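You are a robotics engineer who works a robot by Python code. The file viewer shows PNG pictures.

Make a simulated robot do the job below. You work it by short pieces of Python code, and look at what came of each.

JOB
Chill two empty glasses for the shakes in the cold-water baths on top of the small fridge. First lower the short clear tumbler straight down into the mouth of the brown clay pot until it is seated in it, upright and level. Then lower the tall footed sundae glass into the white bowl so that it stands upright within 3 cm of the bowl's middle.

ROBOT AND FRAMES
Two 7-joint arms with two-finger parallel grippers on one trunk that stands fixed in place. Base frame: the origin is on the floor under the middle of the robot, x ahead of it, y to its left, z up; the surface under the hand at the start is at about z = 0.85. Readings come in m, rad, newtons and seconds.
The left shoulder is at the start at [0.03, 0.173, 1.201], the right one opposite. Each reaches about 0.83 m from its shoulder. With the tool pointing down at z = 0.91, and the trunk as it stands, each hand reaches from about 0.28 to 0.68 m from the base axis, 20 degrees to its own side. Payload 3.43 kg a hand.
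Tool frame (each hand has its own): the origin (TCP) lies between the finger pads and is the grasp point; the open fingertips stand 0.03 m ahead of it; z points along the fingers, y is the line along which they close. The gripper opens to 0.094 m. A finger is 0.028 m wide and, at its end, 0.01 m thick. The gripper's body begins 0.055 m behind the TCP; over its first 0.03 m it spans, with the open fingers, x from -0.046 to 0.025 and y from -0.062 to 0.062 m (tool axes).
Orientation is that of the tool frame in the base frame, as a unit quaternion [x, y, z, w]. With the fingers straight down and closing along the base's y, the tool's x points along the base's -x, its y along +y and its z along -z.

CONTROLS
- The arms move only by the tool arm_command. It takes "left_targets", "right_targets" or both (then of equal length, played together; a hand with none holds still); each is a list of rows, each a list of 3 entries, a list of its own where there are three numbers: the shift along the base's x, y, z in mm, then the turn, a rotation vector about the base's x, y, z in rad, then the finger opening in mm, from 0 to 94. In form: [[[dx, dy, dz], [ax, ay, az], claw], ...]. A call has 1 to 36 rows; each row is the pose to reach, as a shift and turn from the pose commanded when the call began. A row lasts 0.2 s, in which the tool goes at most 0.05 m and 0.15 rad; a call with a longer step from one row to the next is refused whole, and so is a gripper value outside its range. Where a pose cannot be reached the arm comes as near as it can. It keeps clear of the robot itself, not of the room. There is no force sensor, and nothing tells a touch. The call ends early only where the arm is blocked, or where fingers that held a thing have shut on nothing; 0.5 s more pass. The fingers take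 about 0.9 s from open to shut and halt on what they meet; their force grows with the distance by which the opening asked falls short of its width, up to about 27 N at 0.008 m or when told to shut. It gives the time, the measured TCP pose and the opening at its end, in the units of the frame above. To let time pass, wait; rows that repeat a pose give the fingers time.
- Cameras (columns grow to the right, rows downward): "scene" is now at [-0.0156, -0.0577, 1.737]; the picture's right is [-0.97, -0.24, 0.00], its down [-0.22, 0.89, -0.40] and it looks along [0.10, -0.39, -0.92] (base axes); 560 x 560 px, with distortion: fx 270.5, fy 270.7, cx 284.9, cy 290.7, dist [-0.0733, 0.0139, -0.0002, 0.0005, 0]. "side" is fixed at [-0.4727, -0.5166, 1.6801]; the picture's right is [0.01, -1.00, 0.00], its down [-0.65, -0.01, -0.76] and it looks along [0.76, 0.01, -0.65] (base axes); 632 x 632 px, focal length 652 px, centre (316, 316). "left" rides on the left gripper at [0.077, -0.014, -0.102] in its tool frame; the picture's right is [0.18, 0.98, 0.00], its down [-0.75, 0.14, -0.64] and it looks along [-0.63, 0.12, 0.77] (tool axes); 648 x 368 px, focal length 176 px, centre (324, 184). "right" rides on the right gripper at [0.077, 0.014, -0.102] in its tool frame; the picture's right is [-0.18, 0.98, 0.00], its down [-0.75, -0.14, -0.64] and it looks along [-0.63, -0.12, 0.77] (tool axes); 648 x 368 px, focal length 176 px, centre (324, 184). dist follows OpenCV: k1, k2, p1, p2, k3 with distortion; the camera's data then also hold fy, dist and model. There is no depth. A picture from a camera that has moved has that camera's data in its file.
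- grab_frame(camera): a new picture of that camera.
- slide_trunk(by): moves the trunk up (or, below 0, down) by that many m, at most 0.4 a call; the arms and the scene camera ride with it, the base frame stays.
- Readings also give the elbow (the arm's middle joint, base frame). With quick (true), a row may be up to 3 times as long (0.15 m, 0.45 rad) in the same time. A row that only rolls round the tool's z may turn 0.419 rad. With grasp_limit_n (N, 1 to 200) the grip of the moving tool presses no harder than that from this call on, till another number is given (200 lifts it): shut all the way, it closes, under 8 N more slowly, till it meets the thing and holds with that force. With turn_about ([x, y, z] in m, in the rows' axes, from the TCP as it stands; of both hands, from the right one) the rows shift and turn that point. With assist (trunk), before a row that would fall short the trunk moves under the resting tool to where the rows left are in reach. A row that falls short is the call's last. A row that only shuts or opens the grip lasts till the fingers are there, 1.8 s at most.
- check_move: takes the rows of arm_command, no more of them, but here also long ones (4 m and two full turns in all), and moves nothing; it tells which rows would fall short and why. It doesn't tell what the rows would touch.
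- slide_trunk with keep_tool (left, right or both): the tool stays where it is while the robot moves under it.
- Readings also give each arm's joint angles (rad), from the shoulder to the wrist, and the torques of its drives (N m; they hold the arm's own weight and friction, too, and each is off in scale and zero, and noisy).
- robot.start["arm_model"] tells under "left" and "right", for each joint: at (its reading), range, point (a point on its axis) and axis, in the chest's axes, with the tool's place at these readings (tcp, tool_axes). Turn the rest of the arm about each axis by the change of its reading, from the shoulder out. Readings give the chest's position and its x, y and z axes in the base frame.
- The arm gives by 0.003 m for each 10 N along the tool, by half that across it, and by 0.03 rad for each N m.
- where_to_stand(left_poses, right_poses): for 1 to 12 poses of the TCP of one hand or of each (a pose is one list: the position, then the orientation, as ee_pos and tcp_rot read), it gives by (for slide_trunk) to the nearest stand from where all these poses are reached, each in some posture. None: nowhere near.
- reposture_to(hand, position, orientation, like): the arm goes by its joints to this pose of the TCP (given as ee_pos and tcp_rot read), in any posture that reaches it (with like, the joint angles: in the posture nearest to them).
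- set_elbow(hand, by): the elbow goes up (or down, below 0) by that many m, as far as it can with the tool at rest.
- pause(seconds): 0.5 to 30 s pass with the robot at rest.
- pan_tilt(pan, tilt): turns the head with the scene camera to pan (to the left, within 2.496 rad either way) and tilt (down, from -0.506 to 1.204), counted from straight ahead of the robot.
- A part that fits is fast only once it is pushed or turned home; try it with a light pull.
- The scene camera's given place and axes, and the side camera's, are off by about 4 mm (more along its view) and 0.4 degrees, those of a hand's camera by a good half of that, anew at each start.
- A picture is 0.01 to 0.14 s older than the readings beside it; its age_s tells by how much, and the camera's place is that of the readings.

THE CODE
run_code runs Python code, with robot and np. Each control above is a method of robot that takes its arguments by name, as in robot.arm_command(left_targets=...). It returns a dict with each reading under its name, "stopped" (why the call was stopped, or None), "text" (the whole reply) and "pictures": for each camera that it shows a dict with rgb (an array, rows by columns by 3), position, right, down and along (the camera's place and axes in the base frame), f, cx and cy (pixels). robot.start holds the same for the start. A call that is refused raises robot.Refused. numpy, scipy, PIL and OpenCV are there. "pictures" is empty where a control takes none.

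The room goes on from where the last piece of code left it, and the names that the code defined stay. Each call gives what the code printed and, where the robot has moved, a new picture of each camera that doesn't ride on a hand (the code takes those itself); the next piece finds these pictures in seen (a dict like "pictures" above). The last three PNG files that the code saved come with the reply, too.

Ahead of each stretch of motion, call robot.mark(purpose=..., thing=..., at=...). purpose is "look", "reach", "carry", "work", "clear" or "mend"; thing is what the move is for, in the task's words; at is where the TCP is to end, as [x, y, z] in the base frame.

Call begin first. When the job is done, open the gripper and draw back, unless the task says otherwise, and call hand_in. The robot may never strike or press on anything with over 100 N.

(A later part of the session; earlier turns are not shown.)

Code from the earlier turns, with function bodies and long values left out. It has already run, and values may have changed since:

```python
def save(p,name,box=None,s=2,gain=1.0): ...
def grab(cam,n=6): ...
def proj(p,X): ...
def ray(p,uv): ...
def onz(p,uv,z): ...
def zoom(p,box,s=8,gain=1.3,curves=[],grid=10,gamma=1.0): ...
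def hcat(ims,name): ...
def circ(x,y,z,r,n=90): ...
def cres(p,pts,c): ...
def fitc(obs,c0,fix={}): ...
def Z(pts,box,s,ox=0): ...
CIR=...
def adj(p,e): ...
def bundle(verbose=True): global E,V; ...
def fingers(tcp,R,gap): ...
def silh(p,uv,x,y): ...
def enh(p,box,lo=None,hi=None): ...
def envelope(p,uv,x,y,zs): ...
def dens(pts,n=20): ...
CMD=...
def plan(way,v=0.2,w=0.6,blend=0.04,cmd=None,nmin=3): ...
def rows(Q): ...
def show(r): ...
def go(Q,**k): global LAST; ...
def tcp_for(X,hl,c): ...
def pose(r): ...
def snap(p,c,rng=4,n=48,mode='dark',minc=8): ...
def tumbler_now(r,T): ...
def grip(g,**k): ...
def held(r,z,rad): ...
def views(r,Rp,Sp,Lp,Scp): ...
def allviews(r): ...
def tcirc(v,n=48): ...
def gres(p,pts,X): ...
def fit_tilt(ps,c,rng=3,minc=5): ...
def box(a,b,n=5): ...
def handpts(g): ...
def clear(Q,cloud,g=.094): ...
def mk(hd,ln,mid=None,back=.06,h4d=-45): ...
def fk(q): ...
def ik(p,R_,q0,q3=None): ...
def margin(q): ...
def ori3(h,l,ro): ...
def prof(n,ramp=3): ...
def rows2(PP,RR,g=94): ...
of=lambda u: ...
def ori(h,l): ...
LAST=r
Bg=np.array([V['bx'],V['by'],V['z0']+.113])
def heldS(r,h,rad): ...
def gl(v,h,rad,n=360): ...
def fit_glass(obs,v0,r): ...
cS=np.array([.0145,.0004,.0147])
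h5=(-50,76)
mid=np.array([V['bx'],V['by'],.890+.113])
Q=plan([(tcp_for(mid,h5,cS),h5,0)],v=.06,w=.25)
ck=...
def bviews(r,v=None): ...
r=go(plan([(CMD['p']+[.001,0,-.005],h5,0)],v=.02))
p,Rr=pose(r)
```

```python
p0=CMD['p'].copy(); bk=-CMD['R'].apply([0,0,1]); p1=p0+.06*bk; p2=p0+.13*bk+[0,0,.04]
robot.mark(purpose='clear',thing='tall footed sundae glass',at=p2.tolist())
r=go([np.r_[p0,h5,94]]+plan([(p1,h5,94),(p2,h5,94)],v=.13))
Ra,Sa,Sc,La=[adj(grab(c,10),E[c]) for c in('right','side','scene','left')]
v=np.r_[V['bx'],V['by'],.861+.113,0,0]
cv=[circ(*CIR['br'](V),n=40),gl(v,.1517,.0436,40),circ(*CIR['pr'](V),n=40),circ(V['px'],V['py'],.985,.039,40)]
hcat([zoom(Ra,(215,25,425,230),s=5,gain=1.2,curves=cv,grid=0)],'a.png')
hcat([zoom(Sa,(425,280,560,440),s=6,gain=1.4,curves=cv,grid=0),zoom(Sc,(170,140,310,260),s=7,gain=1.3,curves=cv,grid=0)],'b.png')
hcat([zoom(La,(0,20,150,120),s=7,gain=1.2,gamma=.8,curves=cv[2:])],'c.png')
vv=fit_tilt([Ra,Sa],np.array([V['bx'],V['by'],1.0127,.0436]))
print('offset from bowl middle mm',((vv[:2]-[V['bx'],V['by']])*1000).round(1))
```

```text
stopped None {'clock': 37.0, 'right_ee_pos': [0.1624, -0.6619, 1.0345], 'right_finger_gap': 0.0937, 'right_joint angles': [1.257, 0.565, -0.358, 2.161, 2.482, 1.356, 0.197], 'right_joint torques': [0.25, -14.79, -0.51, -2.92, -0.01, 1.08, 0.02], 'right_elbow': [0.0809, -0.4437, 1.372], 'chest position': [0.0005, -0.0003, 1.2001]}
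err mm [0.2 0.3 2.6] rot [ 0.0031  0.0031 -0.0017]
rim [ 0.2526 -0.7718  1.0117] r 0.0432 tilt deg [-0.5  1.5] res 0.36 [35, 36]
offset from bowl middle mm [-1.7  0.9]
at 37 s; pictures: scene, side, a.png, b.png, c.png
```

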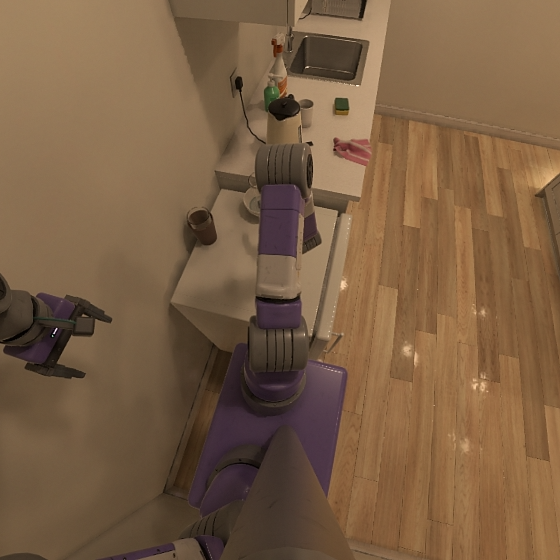

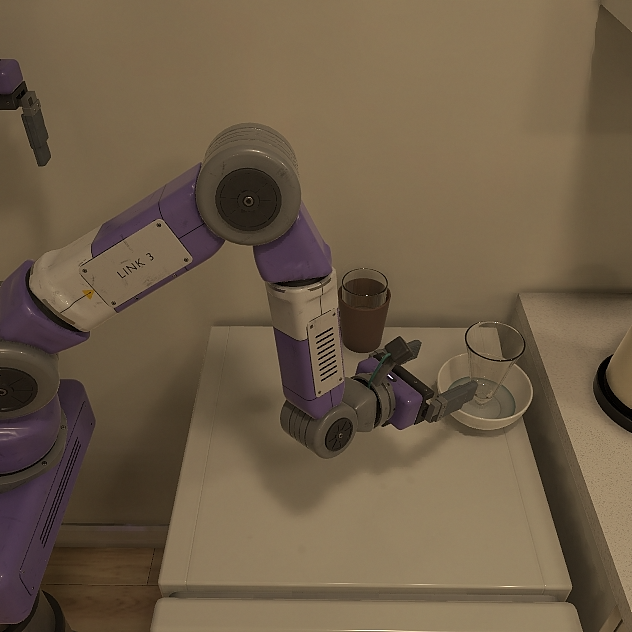

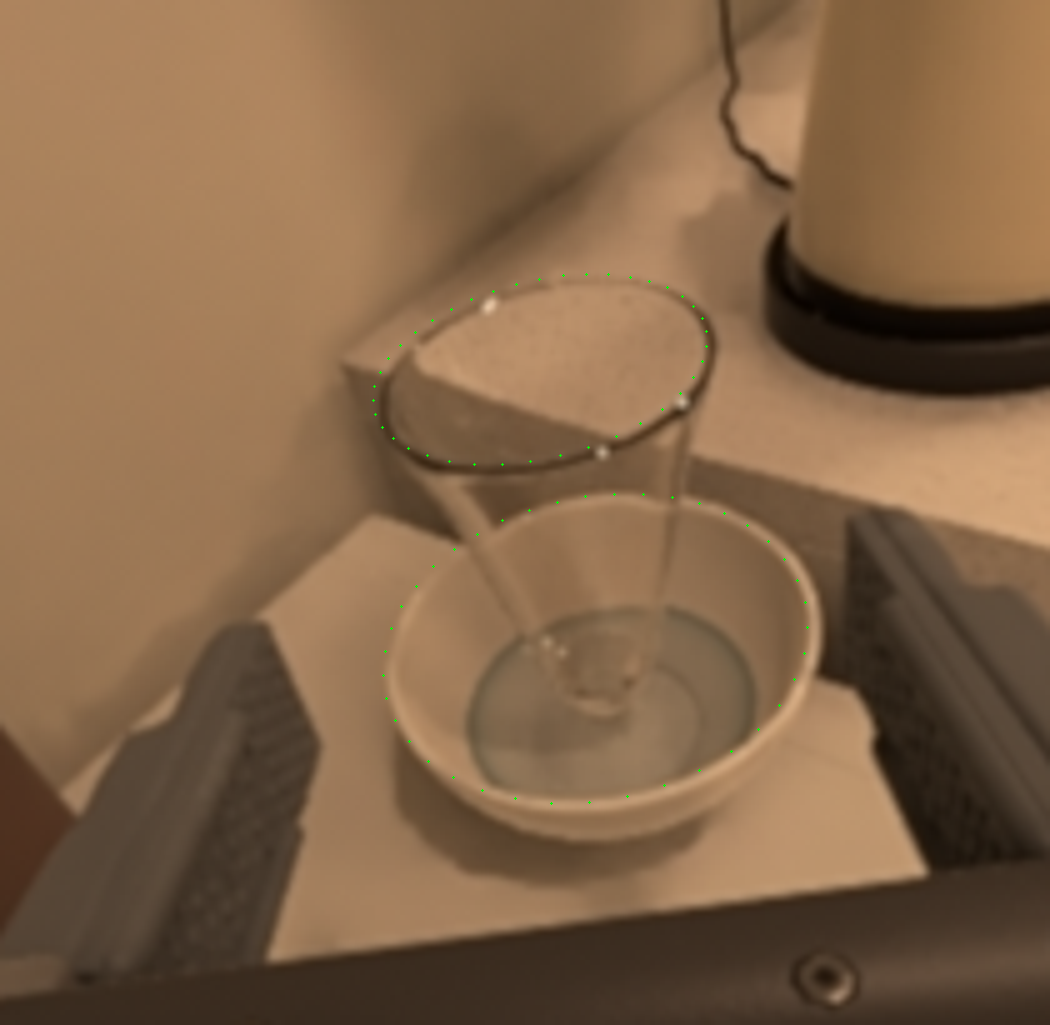

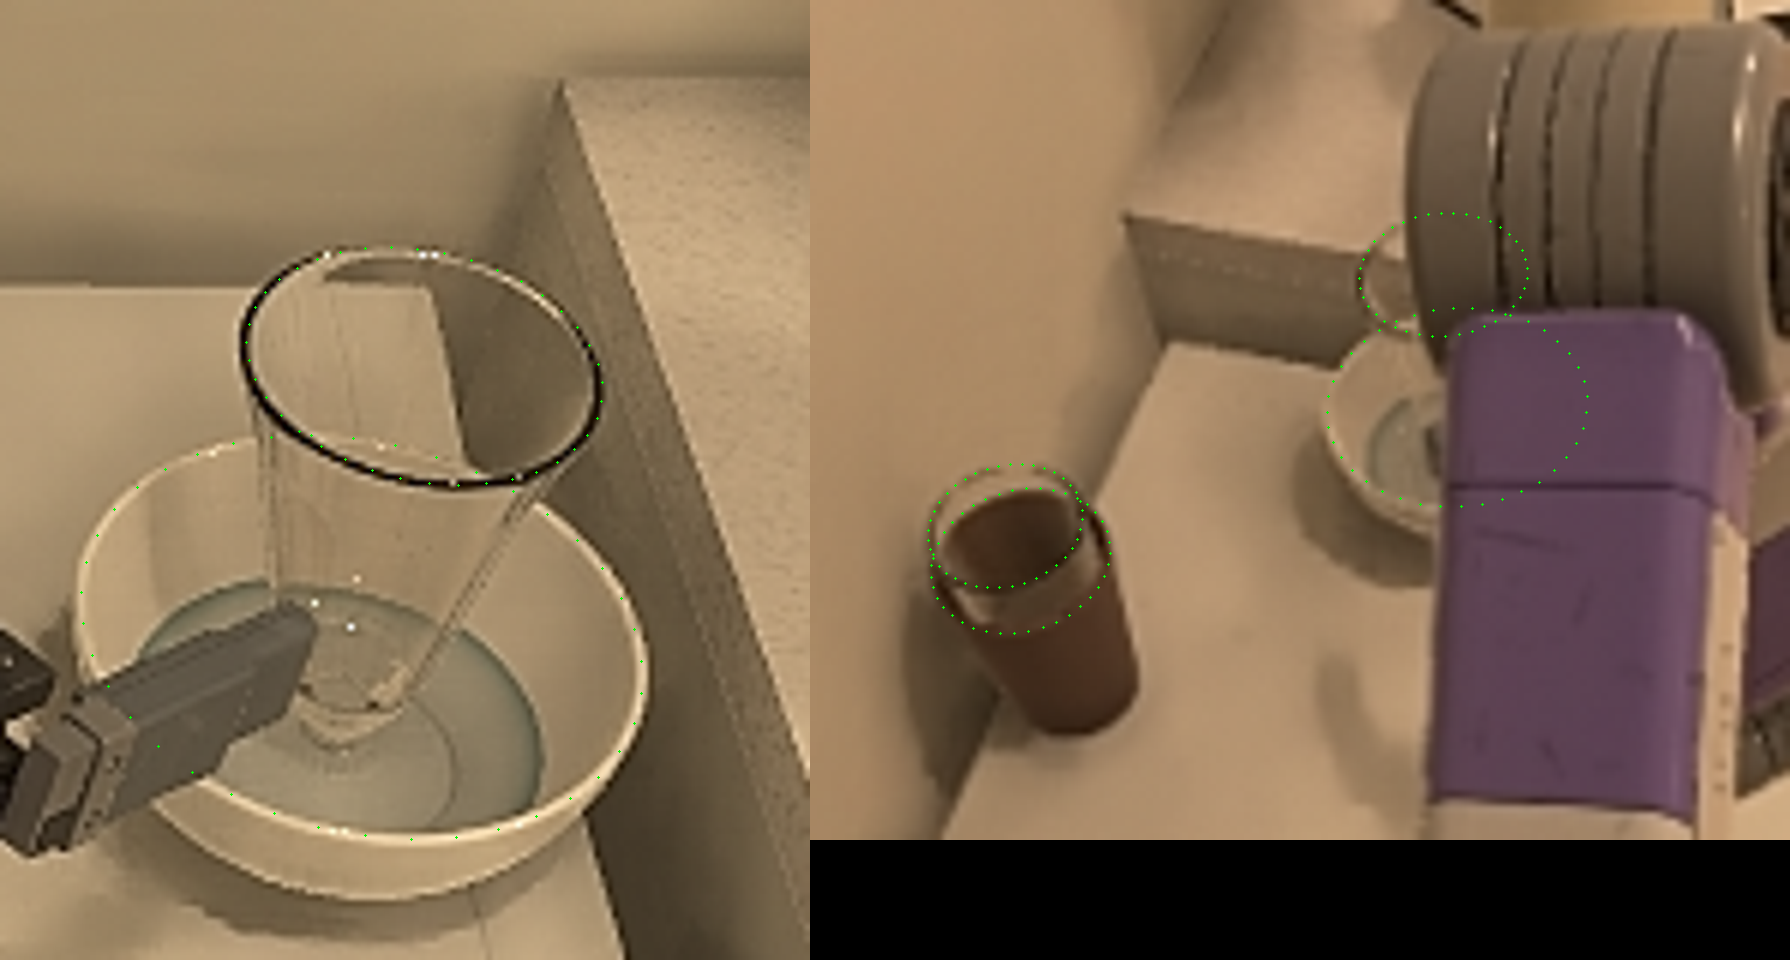

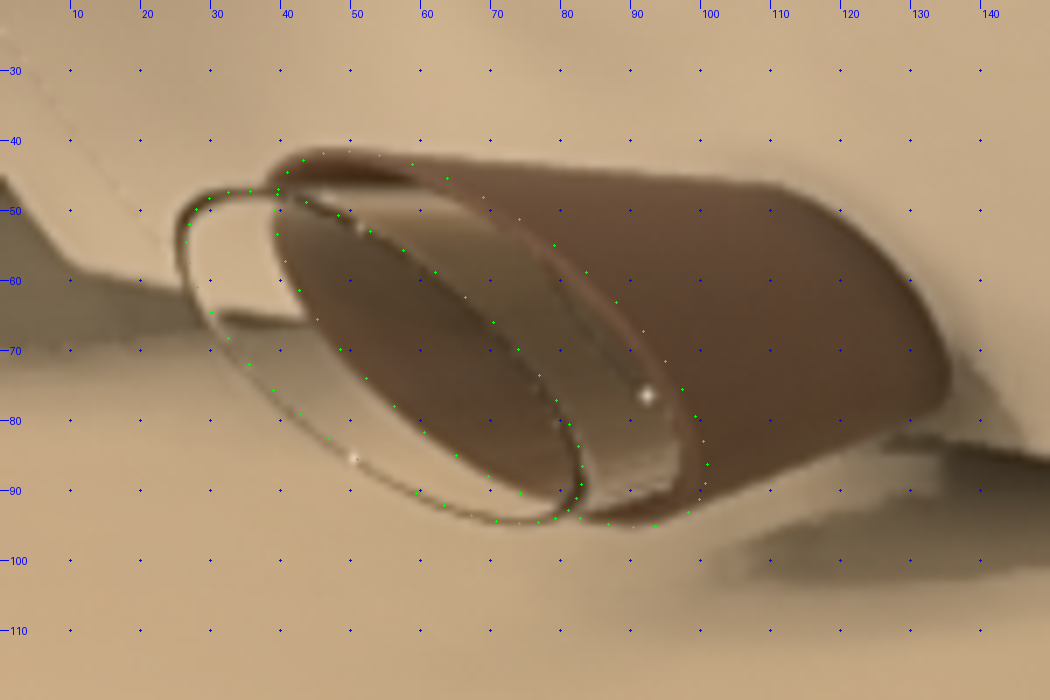

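Request:
hand_in()

```text
Handed in.
```

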